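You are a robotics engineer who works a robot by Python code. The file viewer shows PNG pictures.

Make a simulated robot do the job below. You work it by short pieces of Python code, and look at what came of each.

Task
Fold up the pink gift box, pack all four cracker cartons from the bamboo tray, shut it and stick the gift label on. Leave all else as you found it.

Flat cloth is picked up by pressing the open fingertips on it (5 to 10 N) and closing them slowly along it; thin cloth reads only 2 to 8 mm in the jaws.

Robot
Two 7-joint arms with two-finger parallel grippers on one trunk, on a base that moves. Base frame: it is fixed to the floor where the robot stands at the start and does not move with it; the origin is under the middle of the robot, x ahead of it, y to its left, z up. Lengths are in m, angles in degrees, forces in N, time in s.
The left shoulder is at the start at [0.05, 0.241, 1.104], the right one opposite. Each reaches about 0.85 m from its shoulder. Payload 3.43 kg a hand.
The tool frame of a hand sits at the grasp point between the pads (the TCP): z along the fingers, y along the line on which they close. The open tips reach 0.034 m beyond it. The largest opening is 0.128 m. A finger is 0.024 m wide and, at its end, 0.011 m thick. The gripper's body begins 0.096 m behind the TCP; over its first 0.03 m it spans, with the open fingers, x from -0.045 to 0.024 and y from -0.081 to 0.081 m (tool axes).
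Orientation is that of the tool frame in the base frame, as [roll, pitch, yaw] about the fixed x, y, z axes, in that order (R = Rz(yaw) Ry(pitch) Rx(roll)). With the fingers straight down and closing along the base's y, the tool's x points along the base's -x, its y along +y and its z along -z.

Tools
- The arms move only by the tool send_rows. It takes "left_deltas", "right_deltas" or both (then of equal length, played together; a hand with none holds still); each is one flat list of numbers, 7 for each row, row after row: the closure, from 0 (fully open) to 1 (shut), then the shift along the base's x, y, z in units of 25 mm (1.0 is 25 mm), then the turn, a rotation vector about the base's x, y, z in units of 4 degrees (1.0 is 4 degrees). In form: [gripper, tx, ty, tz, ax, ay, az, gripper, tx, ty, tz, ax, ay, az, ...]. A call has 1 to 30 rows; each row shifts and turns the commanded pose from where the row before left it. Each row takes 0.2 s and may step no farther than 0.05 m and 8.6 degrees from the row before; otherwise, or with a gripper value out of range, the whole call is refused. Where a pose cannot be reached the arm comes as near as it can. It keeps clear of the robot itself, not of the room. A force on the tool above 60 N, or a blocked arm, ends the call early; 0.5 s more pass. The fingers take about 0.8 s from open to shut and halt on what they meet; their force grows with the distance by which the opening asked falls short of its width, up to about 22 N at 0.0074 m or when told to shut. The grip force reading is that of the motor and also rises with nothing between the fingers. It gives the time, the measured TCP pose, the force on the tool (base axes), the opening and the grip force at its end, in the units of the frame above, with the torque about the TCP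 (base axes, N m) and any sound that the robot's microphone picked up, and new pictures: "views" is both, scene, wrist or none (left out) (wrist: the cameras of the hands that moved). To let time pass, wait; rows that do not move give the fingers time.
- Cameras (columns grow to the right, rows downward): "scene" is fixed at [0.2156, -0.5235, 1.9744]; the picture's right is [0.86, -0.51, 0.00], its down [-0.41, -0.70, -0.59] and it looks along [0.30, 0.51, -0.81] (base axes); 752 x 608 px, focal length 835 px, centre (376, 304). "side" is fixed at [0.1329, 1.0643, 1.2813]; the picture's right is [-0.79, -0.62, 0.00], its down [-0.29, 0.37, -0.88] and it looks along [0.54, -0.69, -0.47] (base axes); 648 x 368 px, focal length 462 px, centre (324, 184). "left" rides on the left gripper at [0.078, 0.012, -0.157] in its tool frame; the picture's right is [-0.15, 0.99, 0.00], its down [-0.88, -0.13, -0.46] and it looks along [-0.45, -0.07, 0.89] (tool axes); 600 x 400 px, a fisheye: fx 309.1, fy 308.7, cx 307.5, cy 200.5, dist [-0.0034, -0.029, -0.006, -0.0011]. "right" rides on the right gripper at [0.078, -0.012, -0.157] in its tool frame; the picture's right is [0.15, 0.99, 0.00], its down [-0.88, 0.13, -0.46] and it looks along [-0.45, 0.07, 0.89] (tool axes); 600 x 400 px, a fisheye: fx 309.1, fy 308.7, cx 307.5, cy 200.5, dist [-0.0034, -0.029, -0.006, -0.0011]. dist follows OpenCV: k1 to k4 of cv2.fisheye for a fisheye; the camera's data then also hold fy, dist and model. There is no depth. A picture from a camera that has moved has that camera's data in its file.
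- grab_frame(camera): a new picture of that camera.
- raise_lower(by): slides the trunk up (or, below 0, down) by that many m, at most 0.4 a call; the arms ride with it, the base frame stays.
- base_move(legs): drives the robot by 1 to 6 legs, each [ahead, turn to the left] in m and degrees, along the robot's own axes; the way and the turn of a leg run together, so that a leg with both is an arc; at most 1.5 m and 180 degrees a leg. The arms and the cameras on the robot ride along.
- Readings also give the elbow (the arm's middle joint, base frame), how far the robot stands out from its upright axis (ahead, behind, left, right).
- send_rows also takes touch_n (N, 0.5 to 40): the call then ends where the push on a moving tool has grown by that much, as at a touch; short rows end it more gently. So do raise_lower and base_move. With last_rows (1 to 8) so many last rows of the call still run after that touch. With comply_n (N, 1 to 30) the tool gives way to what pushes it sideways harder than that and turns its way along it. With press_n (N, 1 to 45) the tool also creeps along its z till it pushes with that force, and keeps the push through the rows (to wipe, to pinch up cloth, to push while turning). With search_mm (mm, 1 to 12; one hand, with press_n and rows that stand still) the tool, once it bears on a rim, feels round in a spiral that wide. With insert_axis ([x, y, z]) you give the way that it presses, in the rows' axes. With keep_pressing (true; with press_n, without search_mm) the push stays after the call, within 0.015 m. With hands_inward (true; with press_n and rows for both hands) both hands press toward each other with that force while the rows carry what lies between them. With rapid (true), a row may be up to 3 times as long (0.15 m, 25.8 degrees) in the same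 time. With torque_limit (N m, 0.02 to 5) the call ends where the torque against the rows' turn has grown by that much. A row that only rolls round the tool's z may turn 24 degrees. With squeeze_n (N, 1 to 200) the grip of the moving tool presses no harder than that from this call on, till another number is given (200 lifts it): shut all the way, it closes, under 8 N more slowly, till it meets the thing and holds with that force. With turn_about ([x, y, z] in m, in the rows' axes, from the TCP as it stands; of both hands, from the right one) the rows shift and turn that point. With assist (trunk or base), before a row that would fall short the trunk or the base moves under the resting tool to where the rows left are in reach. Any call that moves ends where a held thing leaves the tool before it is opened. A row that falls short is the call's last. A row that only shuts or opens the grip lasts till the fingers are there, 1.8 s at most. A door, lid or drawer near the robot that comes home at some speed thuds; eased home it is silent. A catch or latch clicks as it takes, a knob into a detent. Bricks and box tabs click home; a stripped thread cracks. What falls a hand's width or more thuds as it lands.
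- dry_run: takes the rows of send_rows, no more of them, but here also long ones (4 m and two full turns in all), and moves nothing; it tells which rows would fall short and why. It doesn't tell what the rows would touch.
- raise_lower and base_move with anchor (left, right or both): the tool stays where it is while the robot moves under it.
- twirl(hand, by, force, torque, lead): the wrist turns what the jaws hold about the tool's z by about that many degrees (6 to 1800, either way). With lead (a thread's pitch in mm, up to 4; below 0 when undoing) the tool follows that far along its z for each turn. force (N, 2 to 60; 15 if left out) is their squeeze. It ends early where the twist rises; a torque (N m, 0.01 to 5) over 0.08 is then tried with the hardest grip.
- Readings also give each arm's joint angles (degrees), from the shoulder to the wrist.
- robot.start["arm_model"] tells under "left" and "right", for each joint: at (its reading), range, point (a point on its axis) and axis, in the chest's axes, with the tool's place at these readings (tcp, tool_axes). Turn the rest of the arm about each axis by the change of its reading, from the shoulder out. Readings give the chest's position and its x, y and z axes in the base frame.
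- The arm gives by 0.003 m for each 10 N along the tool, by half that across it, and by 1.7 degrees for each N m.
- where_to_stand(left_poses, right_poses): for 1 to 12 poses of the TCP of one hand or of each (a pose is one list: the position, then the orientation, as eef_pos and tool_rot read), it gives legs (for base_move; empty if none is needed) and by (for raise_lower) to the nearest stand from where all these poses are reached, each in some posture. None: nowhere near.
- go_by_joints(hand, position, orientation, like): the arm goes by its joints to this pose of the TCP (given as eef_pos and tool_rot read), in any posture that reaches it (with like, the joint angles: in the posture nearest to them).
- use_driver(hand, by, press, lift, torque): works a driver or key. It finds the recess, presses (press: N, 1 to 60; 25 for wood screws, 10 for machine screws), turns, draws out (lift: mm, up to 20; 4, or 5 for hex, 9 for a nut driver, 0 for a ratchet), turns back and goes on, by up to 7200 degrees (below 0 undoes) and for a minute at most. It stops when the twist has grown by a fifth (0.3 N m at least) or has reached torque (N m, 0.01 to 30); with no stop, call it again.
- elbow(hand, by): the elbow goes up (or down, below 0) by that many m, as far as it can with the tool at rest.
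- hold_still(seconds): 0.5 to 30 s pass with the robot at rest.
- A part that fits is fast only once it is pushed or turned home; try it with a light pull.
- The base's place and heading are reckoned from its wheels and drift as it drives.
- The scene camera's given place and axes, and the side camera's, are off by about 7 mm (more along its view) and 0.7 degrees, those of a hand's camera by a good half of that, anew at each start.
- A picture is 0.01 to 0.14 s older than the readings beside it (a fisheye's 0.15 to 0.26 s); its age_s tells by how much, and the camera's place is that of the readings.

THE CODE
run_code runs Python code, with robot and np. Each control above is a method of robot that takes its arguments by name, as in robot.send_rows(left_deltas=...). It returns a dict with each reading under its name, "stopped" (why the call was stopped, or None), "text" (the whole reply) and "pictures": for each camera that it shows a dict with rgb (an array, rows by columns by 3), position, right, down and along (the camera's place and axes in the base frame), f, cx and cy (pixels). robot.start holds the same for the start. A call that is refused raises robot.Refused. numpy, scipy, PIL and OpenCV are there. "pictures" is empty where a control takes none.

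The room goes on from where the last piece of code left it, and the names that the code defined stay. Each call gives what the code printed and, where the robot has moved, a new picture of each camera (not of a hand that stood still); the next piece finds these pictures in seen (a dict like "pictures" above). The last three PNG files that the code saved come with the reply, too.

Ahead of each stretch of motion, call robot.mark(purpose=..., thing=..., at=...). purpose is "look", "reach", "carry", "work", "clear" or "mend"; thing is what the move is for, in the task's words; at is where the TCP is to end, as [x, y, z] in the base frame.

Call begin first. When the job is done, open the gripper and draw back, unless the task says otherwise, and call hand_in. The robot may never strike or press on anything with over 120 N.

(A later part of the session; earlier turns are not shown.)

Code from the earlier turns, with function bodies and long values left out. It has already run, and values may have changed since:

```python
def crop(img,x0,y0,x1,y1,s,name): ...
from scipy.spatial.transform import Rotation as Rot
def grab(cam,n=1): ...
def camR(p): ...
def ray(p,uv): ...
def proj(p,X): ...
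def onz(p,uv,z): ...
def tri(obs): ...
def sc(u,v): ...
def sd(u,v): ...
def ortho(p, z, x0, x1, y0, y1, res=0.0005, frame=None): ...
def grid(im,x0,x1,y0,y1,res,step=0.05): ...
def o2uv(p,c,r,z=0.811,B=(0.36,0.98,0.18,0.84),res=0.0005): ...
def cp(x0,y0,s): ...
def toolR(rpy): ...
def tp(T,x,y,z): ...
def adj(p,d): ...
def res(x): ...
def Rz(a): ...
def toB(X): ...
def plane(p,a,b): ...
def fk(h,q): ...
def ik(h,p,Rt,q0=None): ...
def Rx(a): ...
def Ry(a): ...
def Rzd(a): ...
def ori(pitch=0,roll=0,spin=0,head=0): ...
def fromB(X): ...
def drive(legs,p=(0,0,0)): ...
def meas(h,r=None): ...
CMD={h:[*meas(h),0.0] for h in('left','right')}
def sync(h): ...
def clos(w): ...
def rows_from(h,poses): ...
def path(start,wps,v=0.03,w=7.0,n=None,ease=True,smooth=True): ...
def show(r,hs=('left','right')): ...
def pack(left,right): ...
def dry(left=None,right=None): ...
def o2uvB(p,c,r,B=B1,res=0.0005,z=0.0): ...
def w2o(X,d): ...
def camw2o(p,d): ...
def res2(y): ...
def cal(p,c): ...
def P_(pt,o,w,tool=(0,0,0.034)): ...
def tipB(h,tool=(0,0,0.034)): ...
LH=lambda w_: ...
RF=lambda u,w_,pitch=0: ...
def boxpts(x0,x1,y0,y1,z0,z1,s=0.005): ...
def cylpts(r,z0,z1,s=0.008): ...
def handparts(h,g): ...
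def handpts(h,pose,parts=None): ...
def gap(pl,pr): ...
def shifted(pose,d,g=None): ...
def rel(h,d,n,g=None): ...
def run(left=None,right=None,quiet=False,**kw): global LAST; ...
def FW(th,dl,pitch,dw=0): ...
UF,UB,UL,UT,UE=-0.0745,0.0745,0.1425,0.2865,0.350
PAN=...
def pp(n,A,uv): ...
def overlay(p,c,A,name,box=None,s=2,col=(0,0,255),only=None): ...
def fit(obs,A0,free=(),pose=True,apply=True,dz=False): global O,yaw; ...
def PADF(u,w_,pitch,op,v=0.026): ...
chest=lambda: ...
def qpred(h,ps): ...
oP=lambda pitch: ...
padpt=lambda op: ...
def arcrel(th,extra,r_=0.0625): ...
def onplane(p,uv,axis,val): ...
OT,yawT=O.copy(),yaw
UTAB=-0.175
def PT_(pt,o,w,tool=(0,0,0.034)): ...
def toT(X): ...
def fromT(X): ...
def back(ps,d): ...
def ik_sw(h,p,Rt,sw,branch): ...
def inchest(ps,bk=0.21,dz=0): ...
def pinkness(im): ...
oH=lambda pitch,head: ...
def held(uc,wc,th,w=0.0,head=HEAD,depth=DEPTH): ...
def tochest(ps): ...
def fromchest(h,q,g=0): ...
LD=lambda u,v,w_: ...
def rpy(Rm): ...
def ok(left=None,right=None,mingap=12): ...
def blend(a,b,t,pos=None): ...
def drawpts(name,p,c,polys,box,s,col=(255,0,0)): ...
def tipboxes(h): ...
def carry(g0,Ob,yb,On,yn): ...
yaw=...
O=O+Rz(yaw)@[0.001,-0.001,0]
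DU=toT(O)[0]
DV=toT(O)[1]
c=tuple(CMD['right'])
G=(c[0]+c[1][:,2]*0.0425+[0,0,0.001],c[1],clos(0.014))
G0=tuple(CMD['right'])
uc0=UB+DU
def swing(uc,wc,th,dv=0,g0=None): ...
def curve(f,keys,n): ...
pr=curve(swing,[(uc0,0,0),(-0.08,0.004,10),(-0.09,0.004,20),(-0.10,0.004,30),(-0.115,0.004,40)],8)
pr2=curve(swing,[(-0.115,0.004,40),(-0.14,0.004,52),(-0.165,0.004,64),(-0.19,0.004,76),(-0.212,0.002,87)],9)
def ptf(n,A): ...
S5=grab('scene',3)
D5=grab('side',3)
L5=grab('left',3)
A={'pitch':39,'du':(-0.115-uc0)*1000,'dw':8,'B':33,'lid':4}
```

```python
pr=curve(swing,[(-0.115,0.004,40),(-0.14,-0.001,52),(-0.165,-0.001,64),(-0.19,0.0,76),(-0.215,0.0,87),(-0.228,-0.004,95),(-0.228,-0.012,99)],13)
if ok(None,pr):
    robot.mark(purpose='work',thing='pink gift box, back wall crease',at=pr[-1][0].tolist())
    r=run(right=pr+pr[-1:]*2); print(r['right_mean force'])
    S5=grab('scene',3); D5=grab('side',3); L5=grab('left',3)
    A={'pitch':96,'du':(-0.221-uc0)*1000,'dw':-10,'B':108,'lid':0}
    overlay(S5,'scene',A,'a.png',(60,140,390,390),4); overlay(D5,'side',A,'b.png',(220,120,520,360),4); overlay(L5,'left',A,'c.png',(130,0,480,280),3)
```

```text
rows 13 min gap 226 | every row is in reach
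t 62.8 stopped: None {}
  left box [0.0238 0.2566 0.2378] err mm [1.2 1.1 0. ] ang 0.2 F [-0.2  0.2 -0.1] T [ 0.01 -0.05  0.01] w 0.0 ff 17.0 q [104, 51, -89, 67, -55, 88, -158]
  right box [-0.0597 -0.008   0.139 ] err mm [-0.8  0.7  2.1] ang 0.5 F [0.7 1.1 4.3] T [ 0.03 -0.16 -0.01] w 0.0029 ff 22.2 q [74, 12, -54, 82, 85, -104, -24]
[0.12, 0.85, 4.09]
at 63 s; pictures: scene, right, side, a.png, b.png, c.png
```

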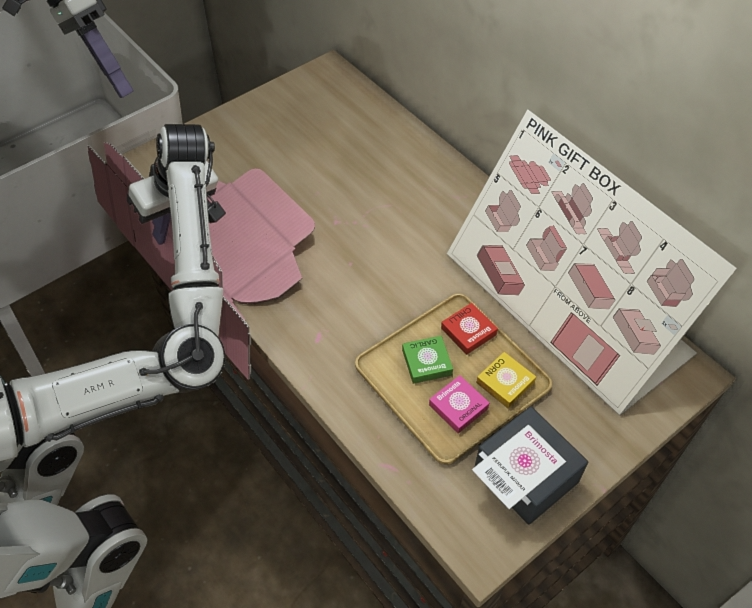

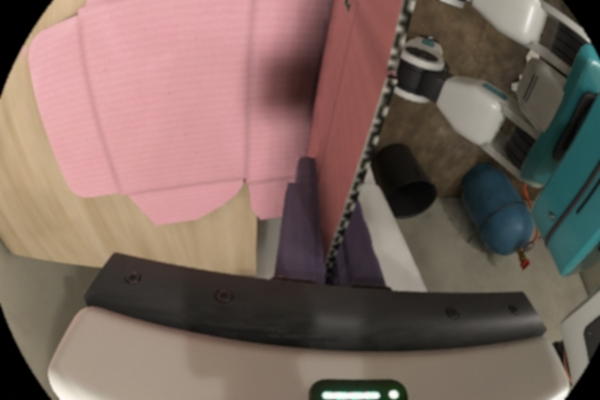

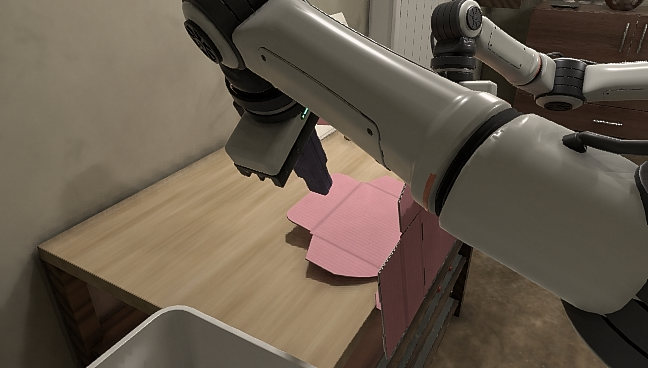

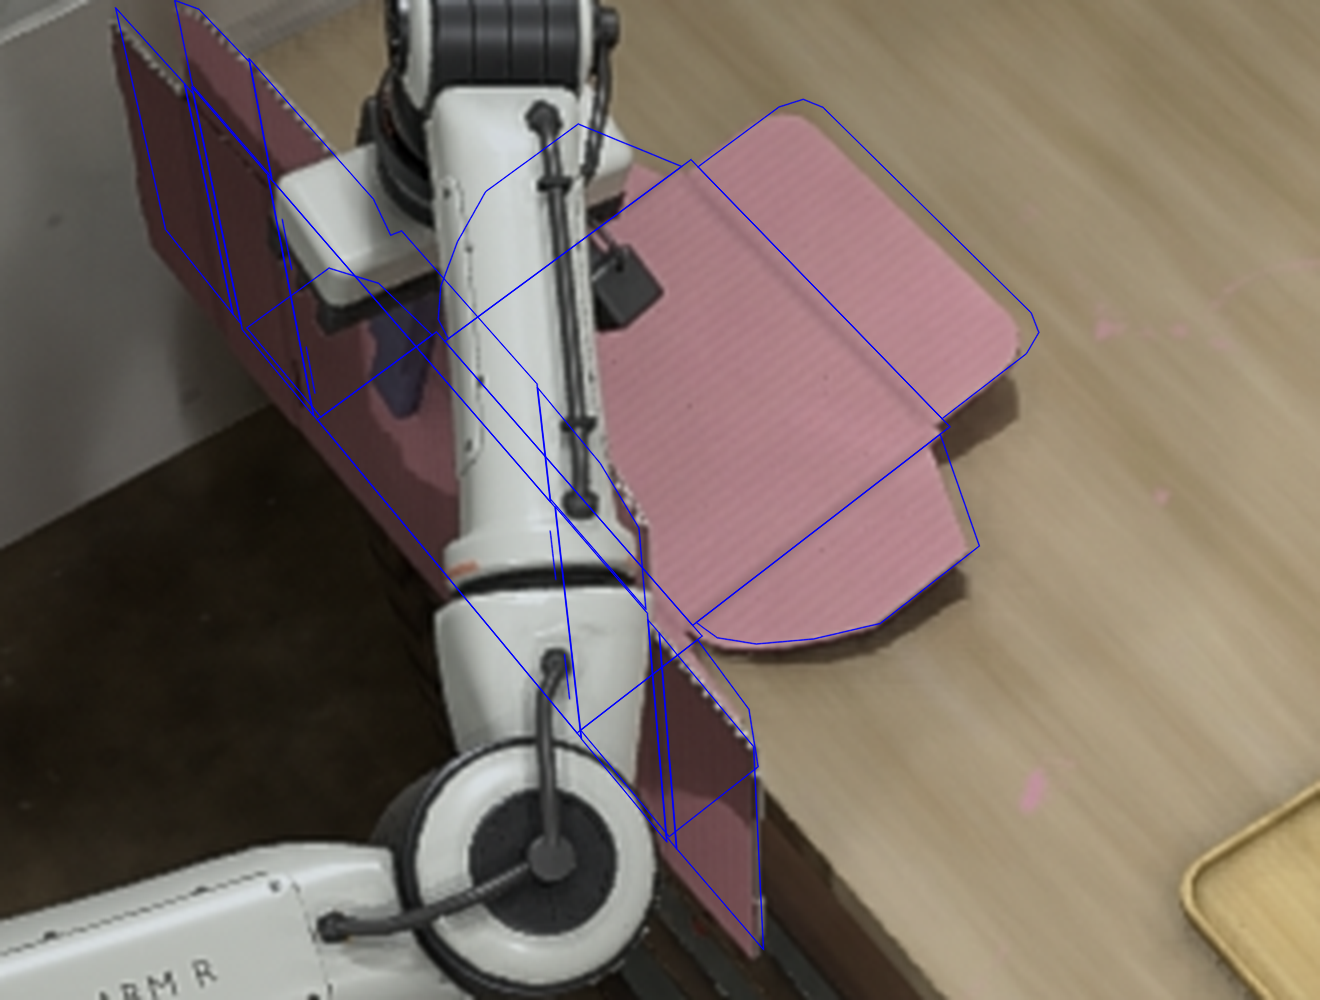

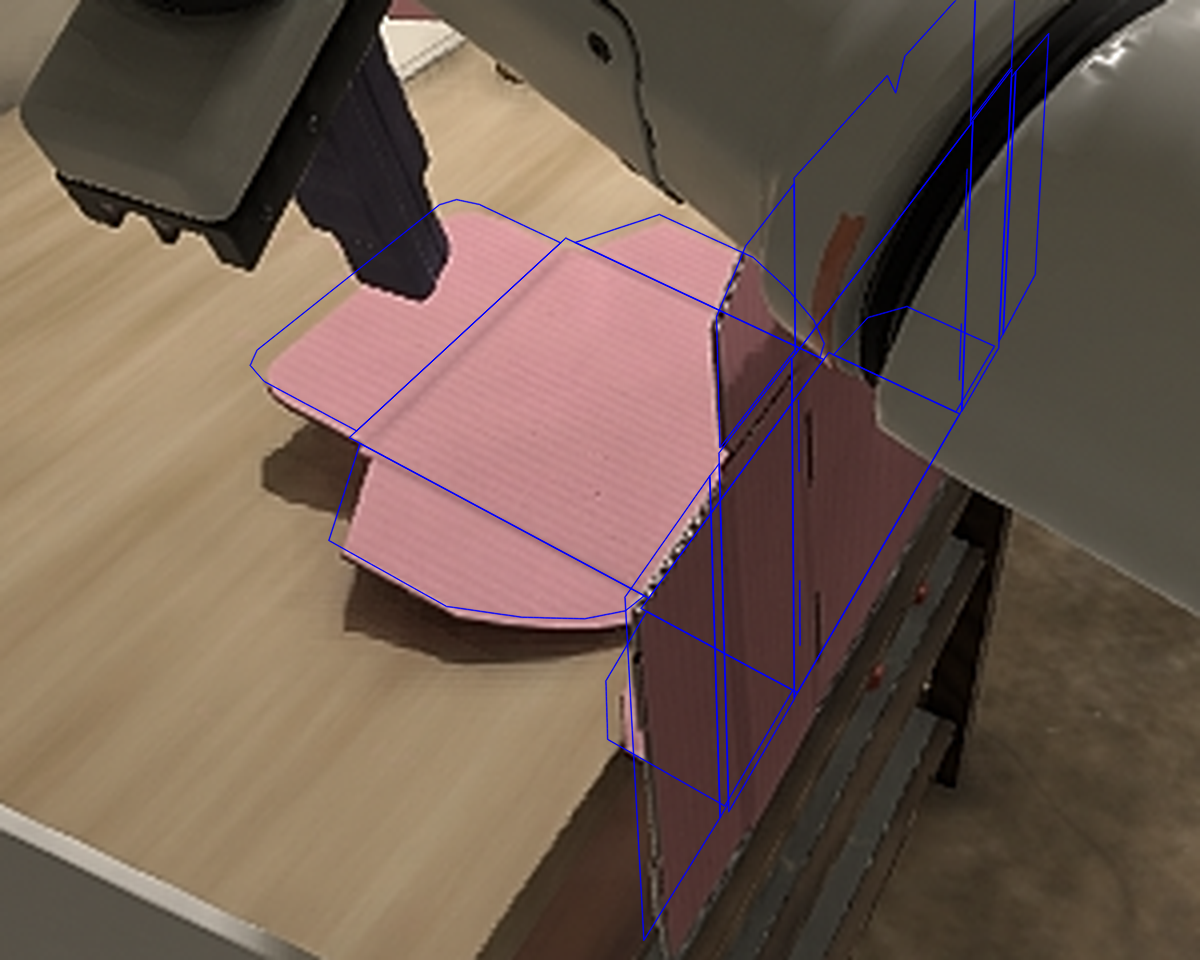

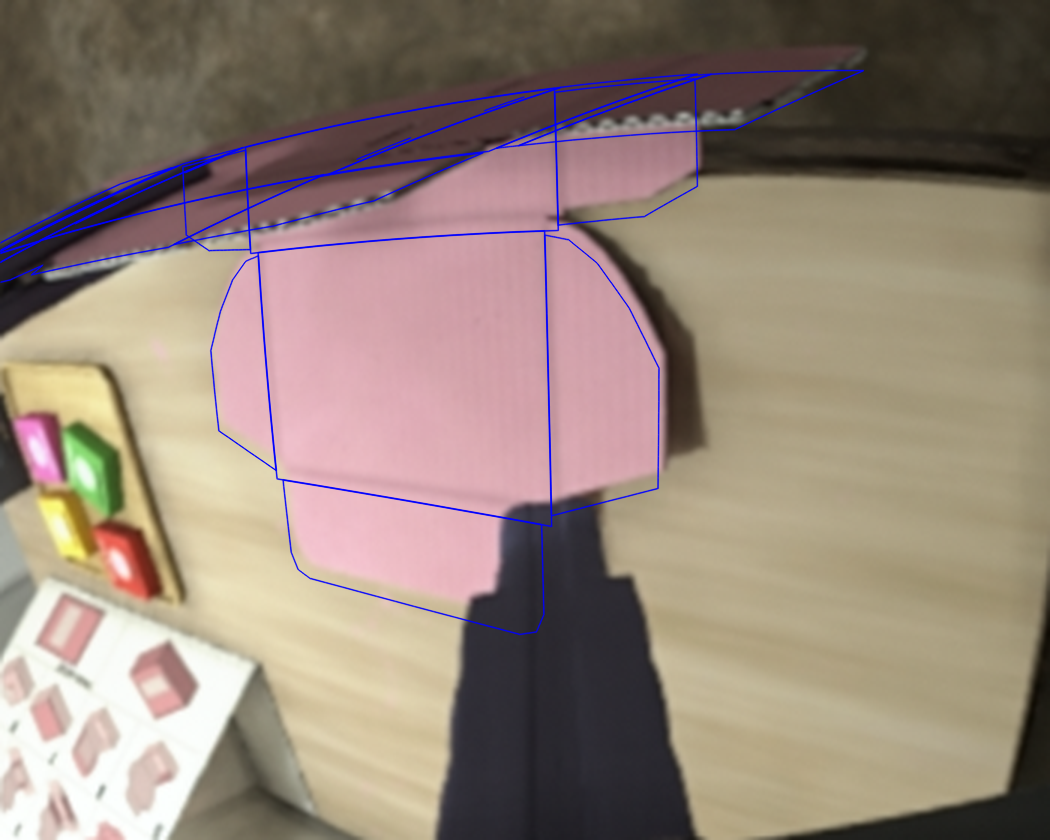

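```python
pr=curve(swing,[(-0.228,-0.012,99),(-0.224,0.006,90),(-0.205,0.012,77),(-0.18,0.012,64)],7)
if ok(None,pr):
    robot.mark(purpose='carry',thing='pink gift box',at=pr[-1][0].tolist())
    r=run(right=pr+pr[-1:]*2); print(r['right_mean force'])
    S5=grab('scene',3); D5=grab('side',3); L5=grab('left',3)
    A={'pitch':64,'du':(-0.18-uc0)*1000,'dw':12,'B':90,'lid':0}
    overlay(S5,'scene',A,'a.png',(60,140,390,390),4); overlay(D5,'side',A,'b.png',(220,120,520,360),4); overlay(L5,'left',A,'c.png',(130,0,480,280),3)
```

```text
rows 7 min gap 228 | every row is in reach
t 64.7 stopped: None {}
  left box [0.024  0.2563 0.238 ] err mm [1.5 0.9 0.2] ang 0.2 F [ 0.5  0.5 -0.1] T [-0.02  0.01  0.  ] w 0.0 ff 16.0 q [104, 51, -89, 67, -55, 88, -158]
  right box [-0.1011 -0.0092  0.1473] err mm [-0.6 -0.5 -0.2] ang 0.2 F [ 0.2 -0.  -0.6] T [ 0.05 -0.04  0.01] w 0.0029 ff 21.9 q [73, 23, -64, 122, 60, -95, -6]
[-0.08, -0.12, -0.96]
at 65 s; pictures: scene, right, side, a.png, b.png, c.png
```

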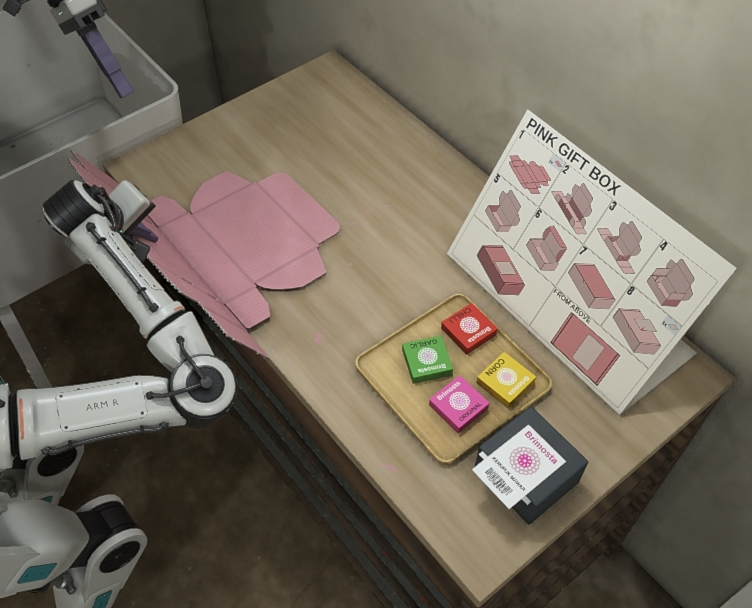

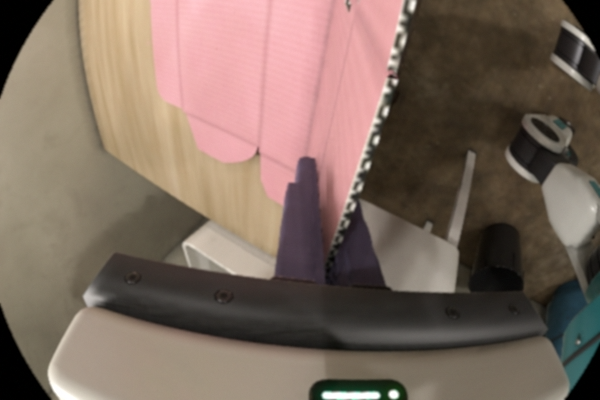

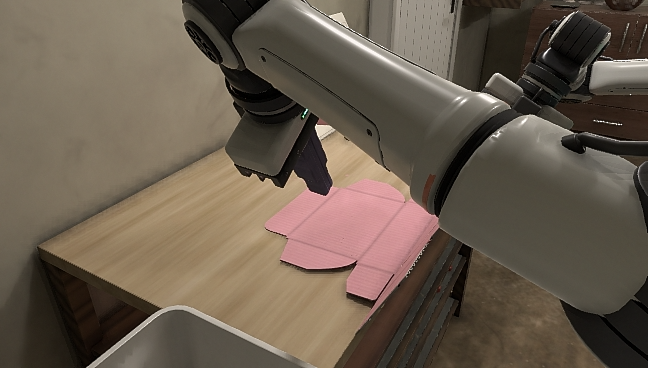

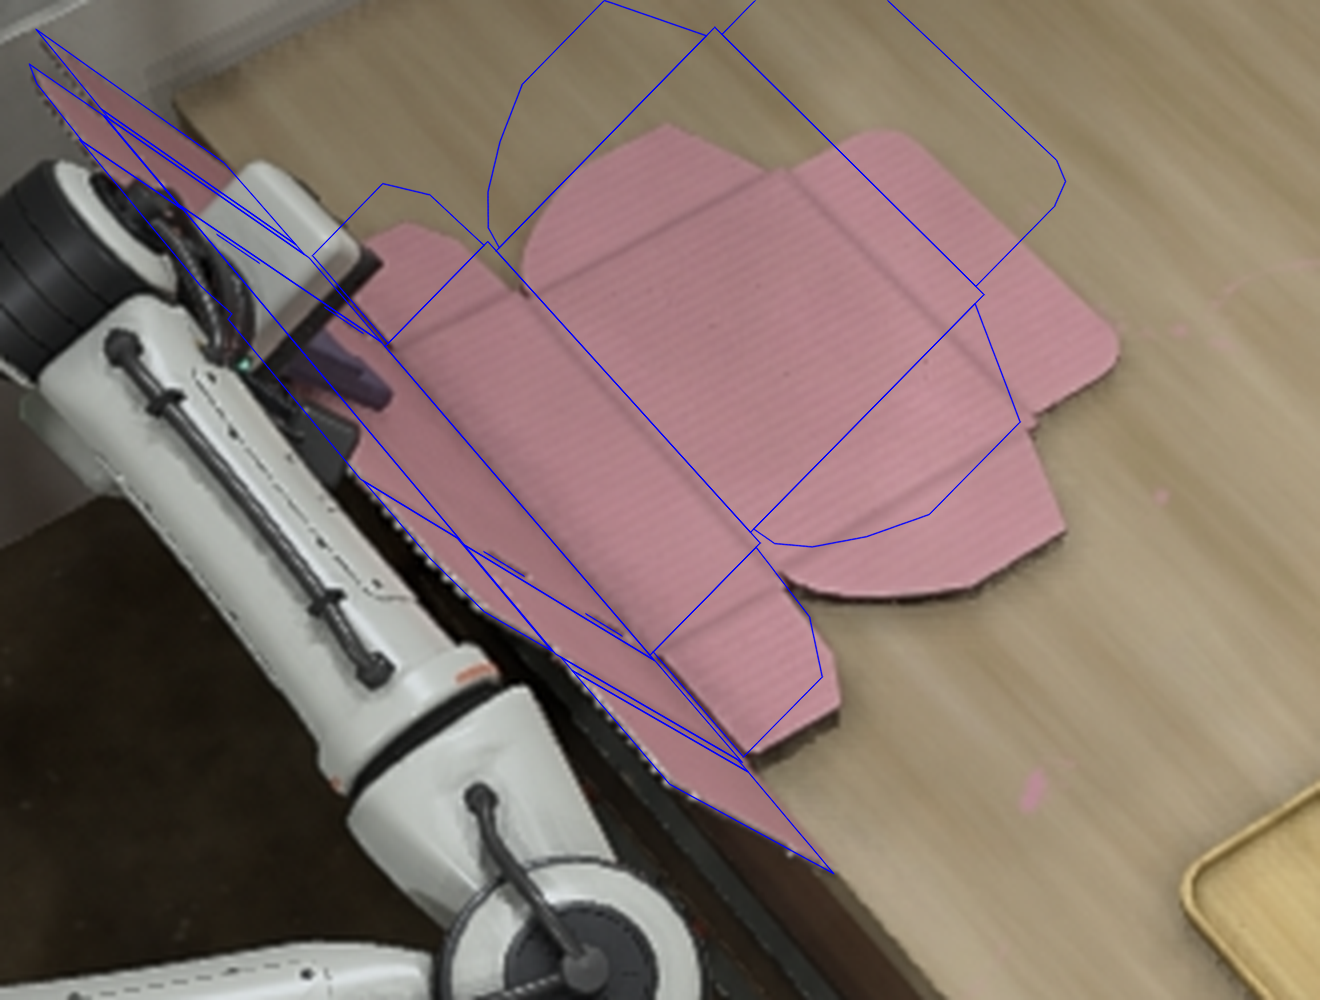

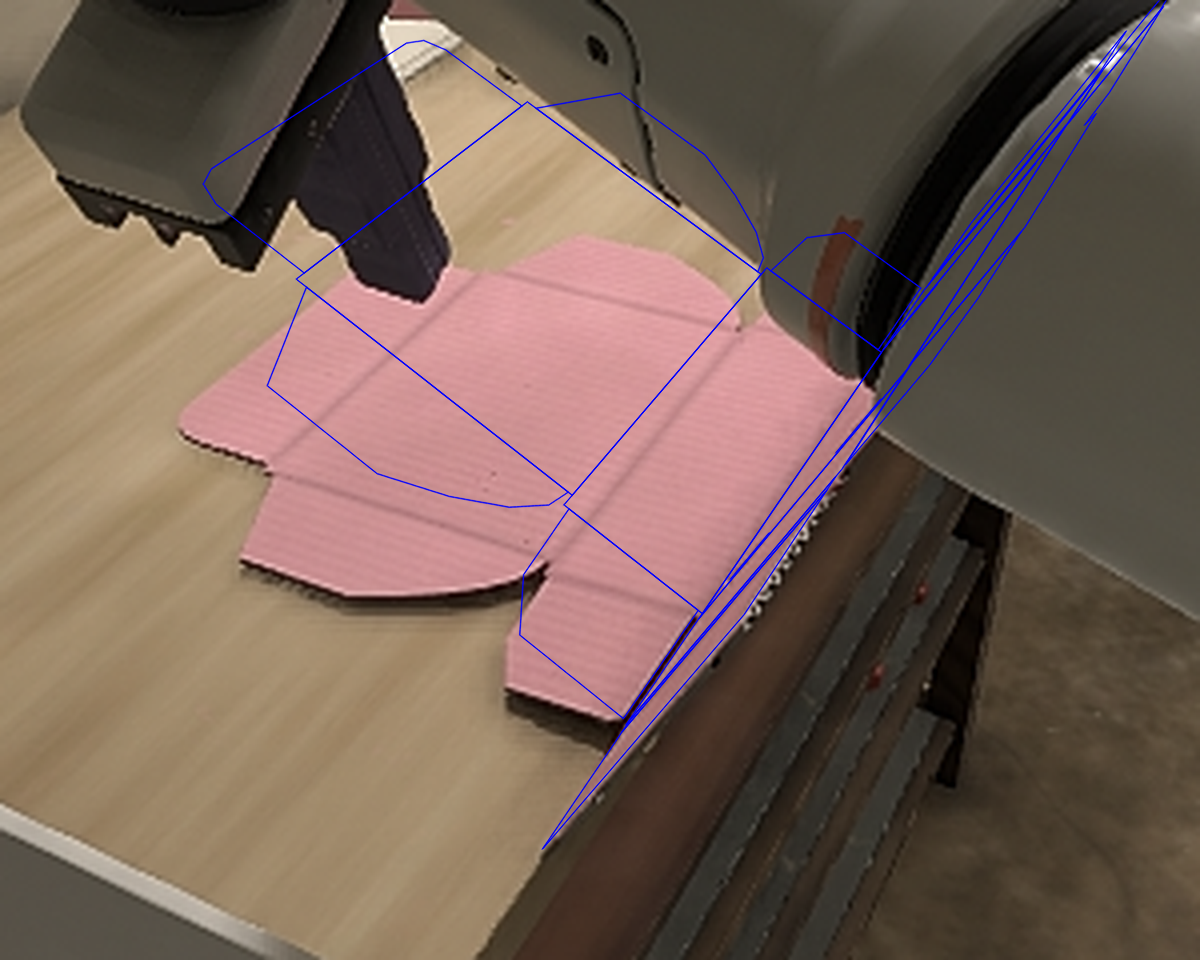

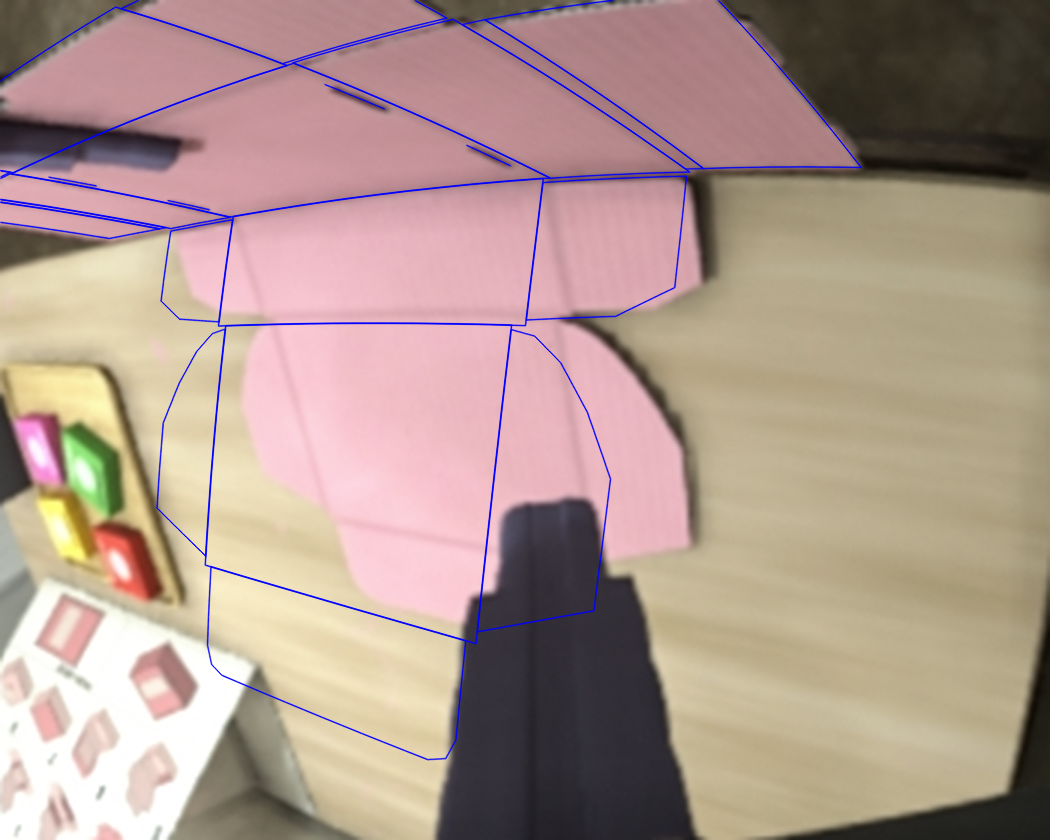

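```python
def dip(s,th,d=0.052):
    a=np.radians(s); return swing(UTAB-d*np.cos(a)-0.003*np.sin(a),-0.003-d*np.sin(a)+0.003*np.cos(a),th)
pr=curve(swing,[(-0.18,0.012,64),(-0.205,0.008,77),(-0.225,0.002,89),(-0.226,-0.012,97),(-0.2215,-0.0265,100)],9)
pr2=curve(lambda s,th:dip(s,th),[(30,100),(58,100)],5)
if ok(None,pr+pr2):
    robot.mark(purpose='work',thing='pink gift box, back wall crease',at=pr2[-1][0].tolist())
    r=run(right=pr+pr[-1:]*2); print(r['right_mean force'],toT(meas('right')[0]))
    if np.linalg.norm(r['right_mean force'])<9:
        r=run(right=pr2+pr2[-1:]*4,torque_limit=1.5); print(r['right_mean force'],toT(meas('right')[0]))
        S5=grab('scene',3); D5=grab('side',3); L5=grab('left',3)
        A={'pitch':101,'du':(-0.208-uc0)*1000,'dw':-45,'B':155,'lid':0}
        overlay(S5,'scene',A,'a.png',(60,100,390,390),3); overlay(D5,'side',A,'b.png',(220,100,520,360),4); overlay(L5,'left',A,'c.png',(130,0,480,280),3)
```

```text
rows 14 min gap 224 | every row is in reach
t 67.0 stopped: None {}
  left box [0.0237 0.2563 0.2382] err mm [1.2 0.8 0.4] ang 0.2 F [ 0.1 -0.8  0.4] T [ 0.01 -0.02 -0.01] w 0.0 ff 17.0 q [104, 51, -89, 67, -55, 88, -158]
  right box [-0.0496 -0.0084  0.1235] err mm [0.2 0.2 1.6] ang 0.4 F [-0.5  0.4  4.5] T [0.02 0.01 0.05] w 0.0029 ff 22.2 q [75, 13, -58, 78, 87, -101, -26]
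[-0.8, 0.37, 3.72] [-0.1951 -0.0444  0.1235]
t 68.9 stopped: None {}
  left box [0.022  0.2562 0.2376] err mm [-0.6  0.8 -0.2] ang 0.3 F [-0.2 -1.   0.5] T [ 0.03 -0.03 -0.03] w 0.0 ff 16.9 q [104, 51, -89, 67, -55, 88, -158]
  right box [-0.04   -0.0088  0.1177] err mm [-6.5 -0.2 14.8] ang 1.8 F [-10.5  -3.2  26.8] T [-0.16  1.02 -0.01] w 0.0032 ff 21.6 q [75, 11, -58, 72, 87, -102, -30]
[-9.67, -5.02, 27.25] [-0.1855 -0.0448  0.1177]
at 69 s; pictures: scene, right, side, a.png, b.png, c.png
```

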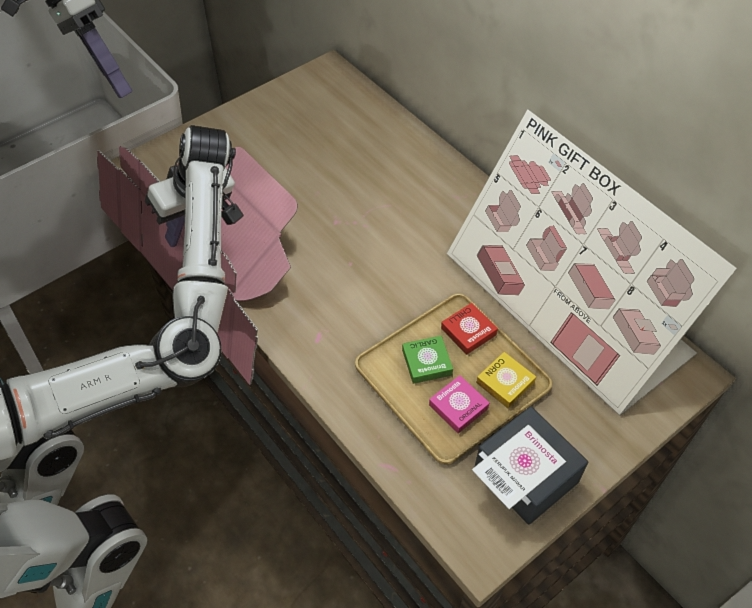

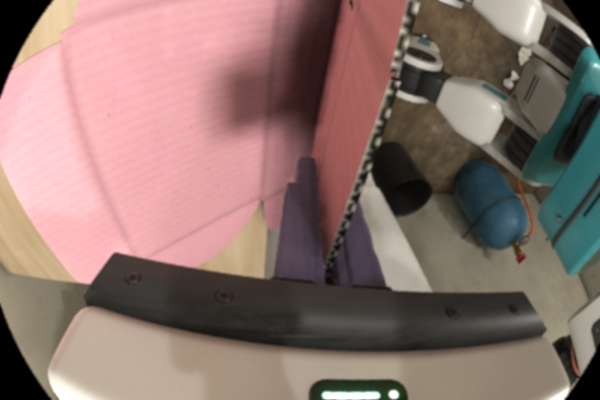

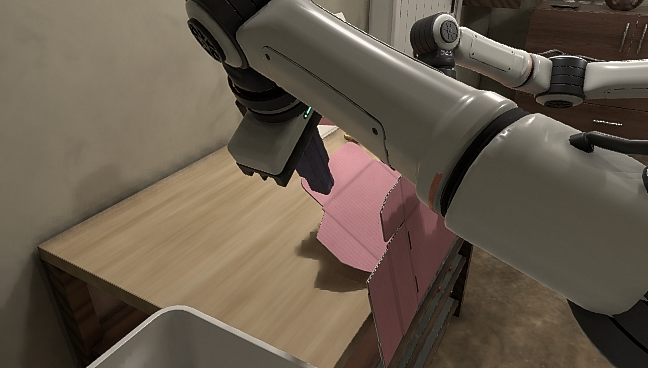

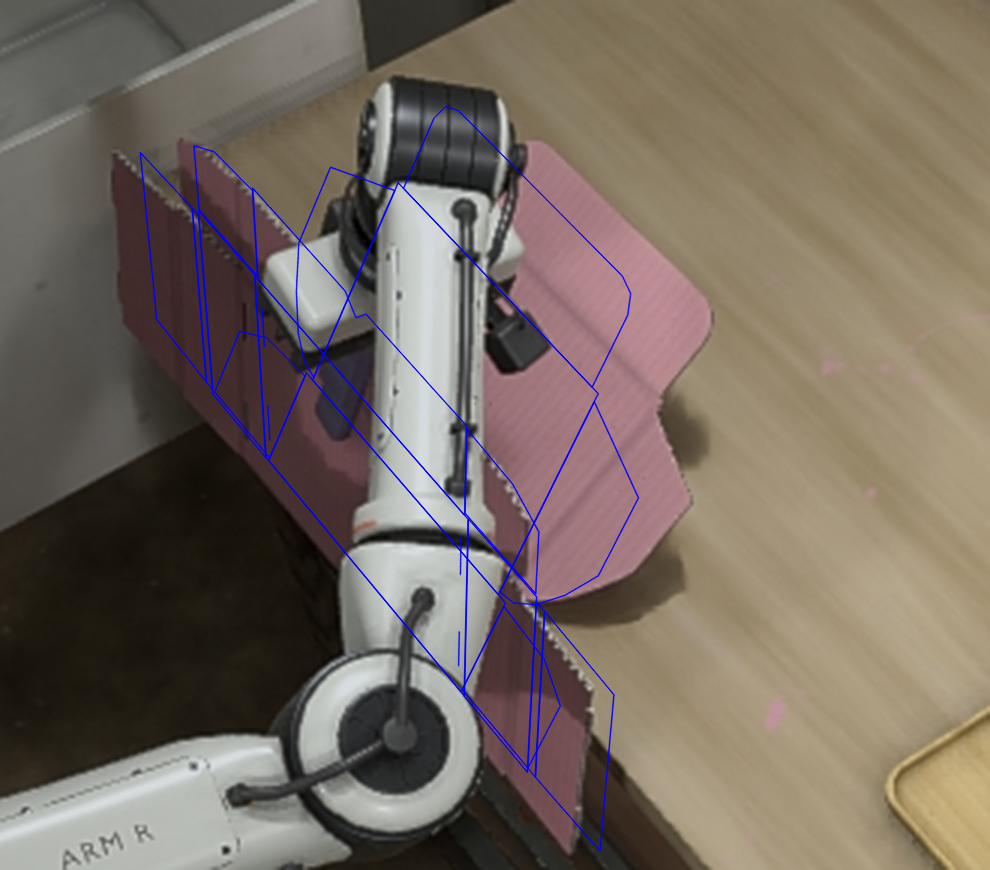

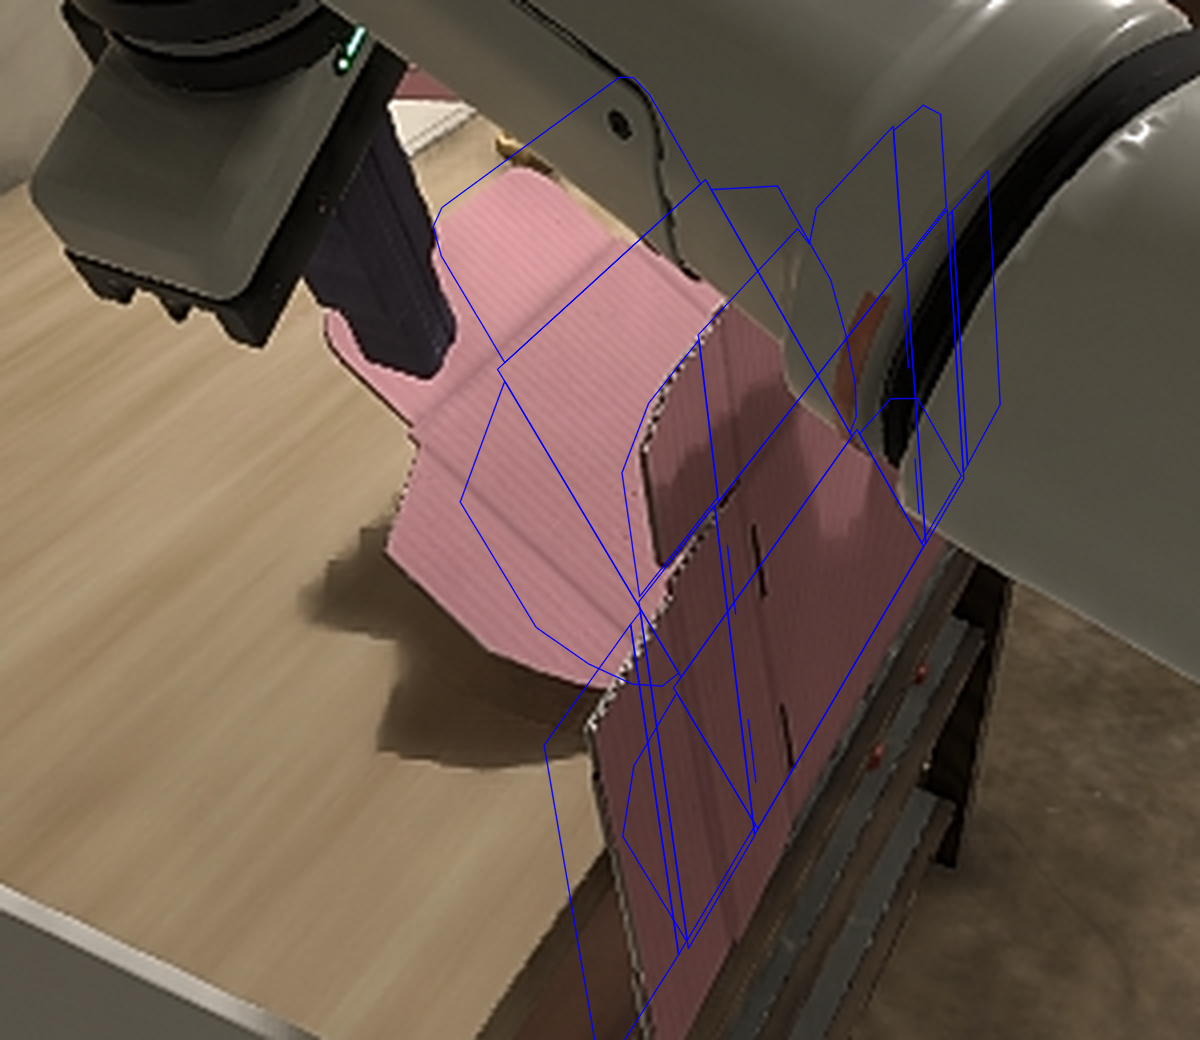

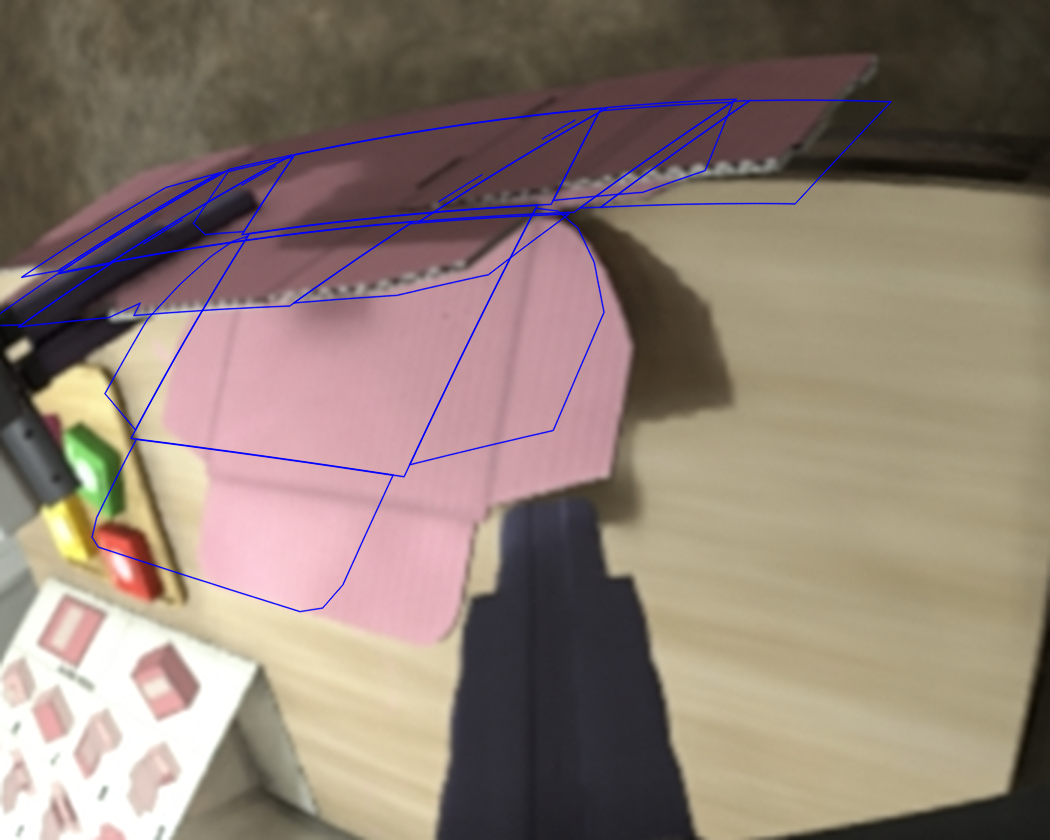

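```python
pr=[dip(48,100),dip(38,100),dip(32,100)]
robot.mark(purpose='work',thing='pink gift box, back wall crease',at=pr[-1][0].tolist())
r=run(right=pr+pr[-1:]*3); print(r['right_mean force'],toT(meas('right')[0]))
for i in range(2):
    r=robot.hold_still(seconds=1.5); LAST=r; print(r['t'],r.get('right_mean force'),r['right_contact_force'],r['right_wrist_torque'])
```

```text
t 70.2 stopped: None {}
  left box [0.0232 0.2562 0.2376] err mm [ 0.7  0.8 -0.2] ang 0.2 F [ 1.2 -0.2  0.7] T [ 0.03 -0.02 -0.01] w 0.0 ff 17.0 q [104, 51, -89, 67, -55, 88, -158]
  right box [-0.0489 -0.0091  0.1206] err mm [ 0.1 -0.5  0.2] ang 0.6 F [-0.8  1.5  3.6] T [0.21 0.12 0.04] w 0.0028 ff 22.2 q [74, 13, -58, 78, 86, -101, -26]
[-1.5, 1.12, 2.51] [-0.1944 -0.0451  0.1206]
71.7 [-1.55, 1.12, 2.79] [-0.4, 1.3, 3.4] [0.14, 0.11, 0.05]
73.2 [-1.55, 1.03, 2.76] [-1.2, 2.2, 3.3] [0.16, 0.15, 0.04]
at 73 s; pictures: scene, right, side
```

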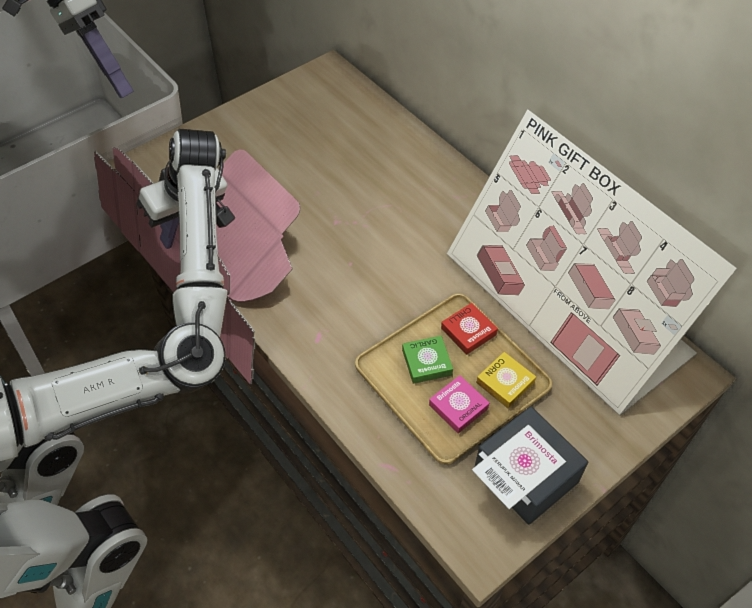

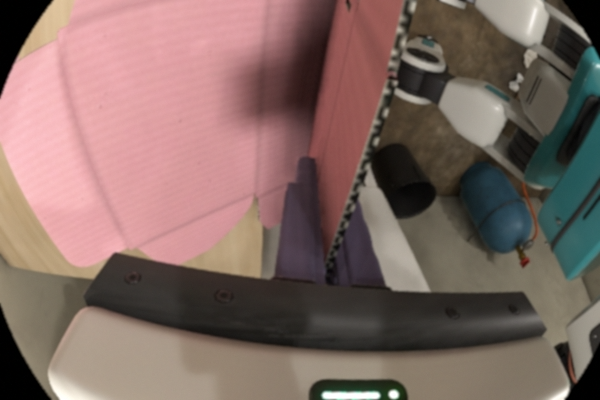

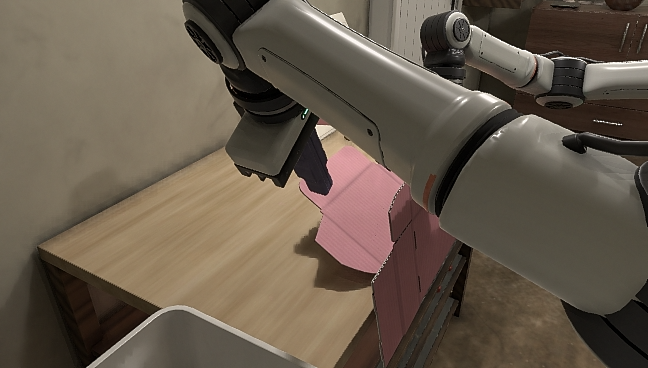

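```python
pr=curve(swing,[(-0.2207,-0.028,100),(-0.226,-0.006,94),(-0.215,0.012,82),(-0.185,0.012,66),(-0.15,0.012,50),(-0.115,0.011,34),(-0.088,0.009,18),(uc0-0.003,0.004,6),(uc0,0,0)],20)
if ok(None,pr):
    robot.mark(purpose='carry',thing='pink gift box',at=pr[-1][0].tolist())
    r=run(right=pr+pr[-1:]*2); print(r['right_mean force'])
    S6=grab('scene',3); D6=grab('side',3); L6=grab('left',3); R6=grab('right',3)
    A={'B':75}
    overlay(S6,'scene',A,'a.png',(80,100,390,390),4); overlay(D6,'side',A,'b.png',(220,100,520,360),4); overlay(L6,'left',A,'c.png',(130,0,480,280),3)
```

```text
rows 20 min gap 224 | every row is in reach
t 77.9 stopped: None {}
  left box [0.024  0.2568 0.236 ] err mm [ 1.5  1.4 -1.8] ang 0.2 F [0.7 0.  0. ] T [ 0.    0.   -0.01] w 0.0 ff 17.1 q [104, 51, -89, 67, -55, 88, -158]
  right box [-0.0767 -0.0095  0.0001] err mm [-0.6 -0.9  0.1] ang 0.4 F [ 0.1 -0.2 -2. ] T [ 0.02  0.1  -0.03] w 0.0028 ff 22.0 q [50, 24, -112, 108, -52, -82, 19]
[-0.31, 0.19, -0.43]
at 78 s; pictures: scene, right, side, a.png, b.png, c.png
```

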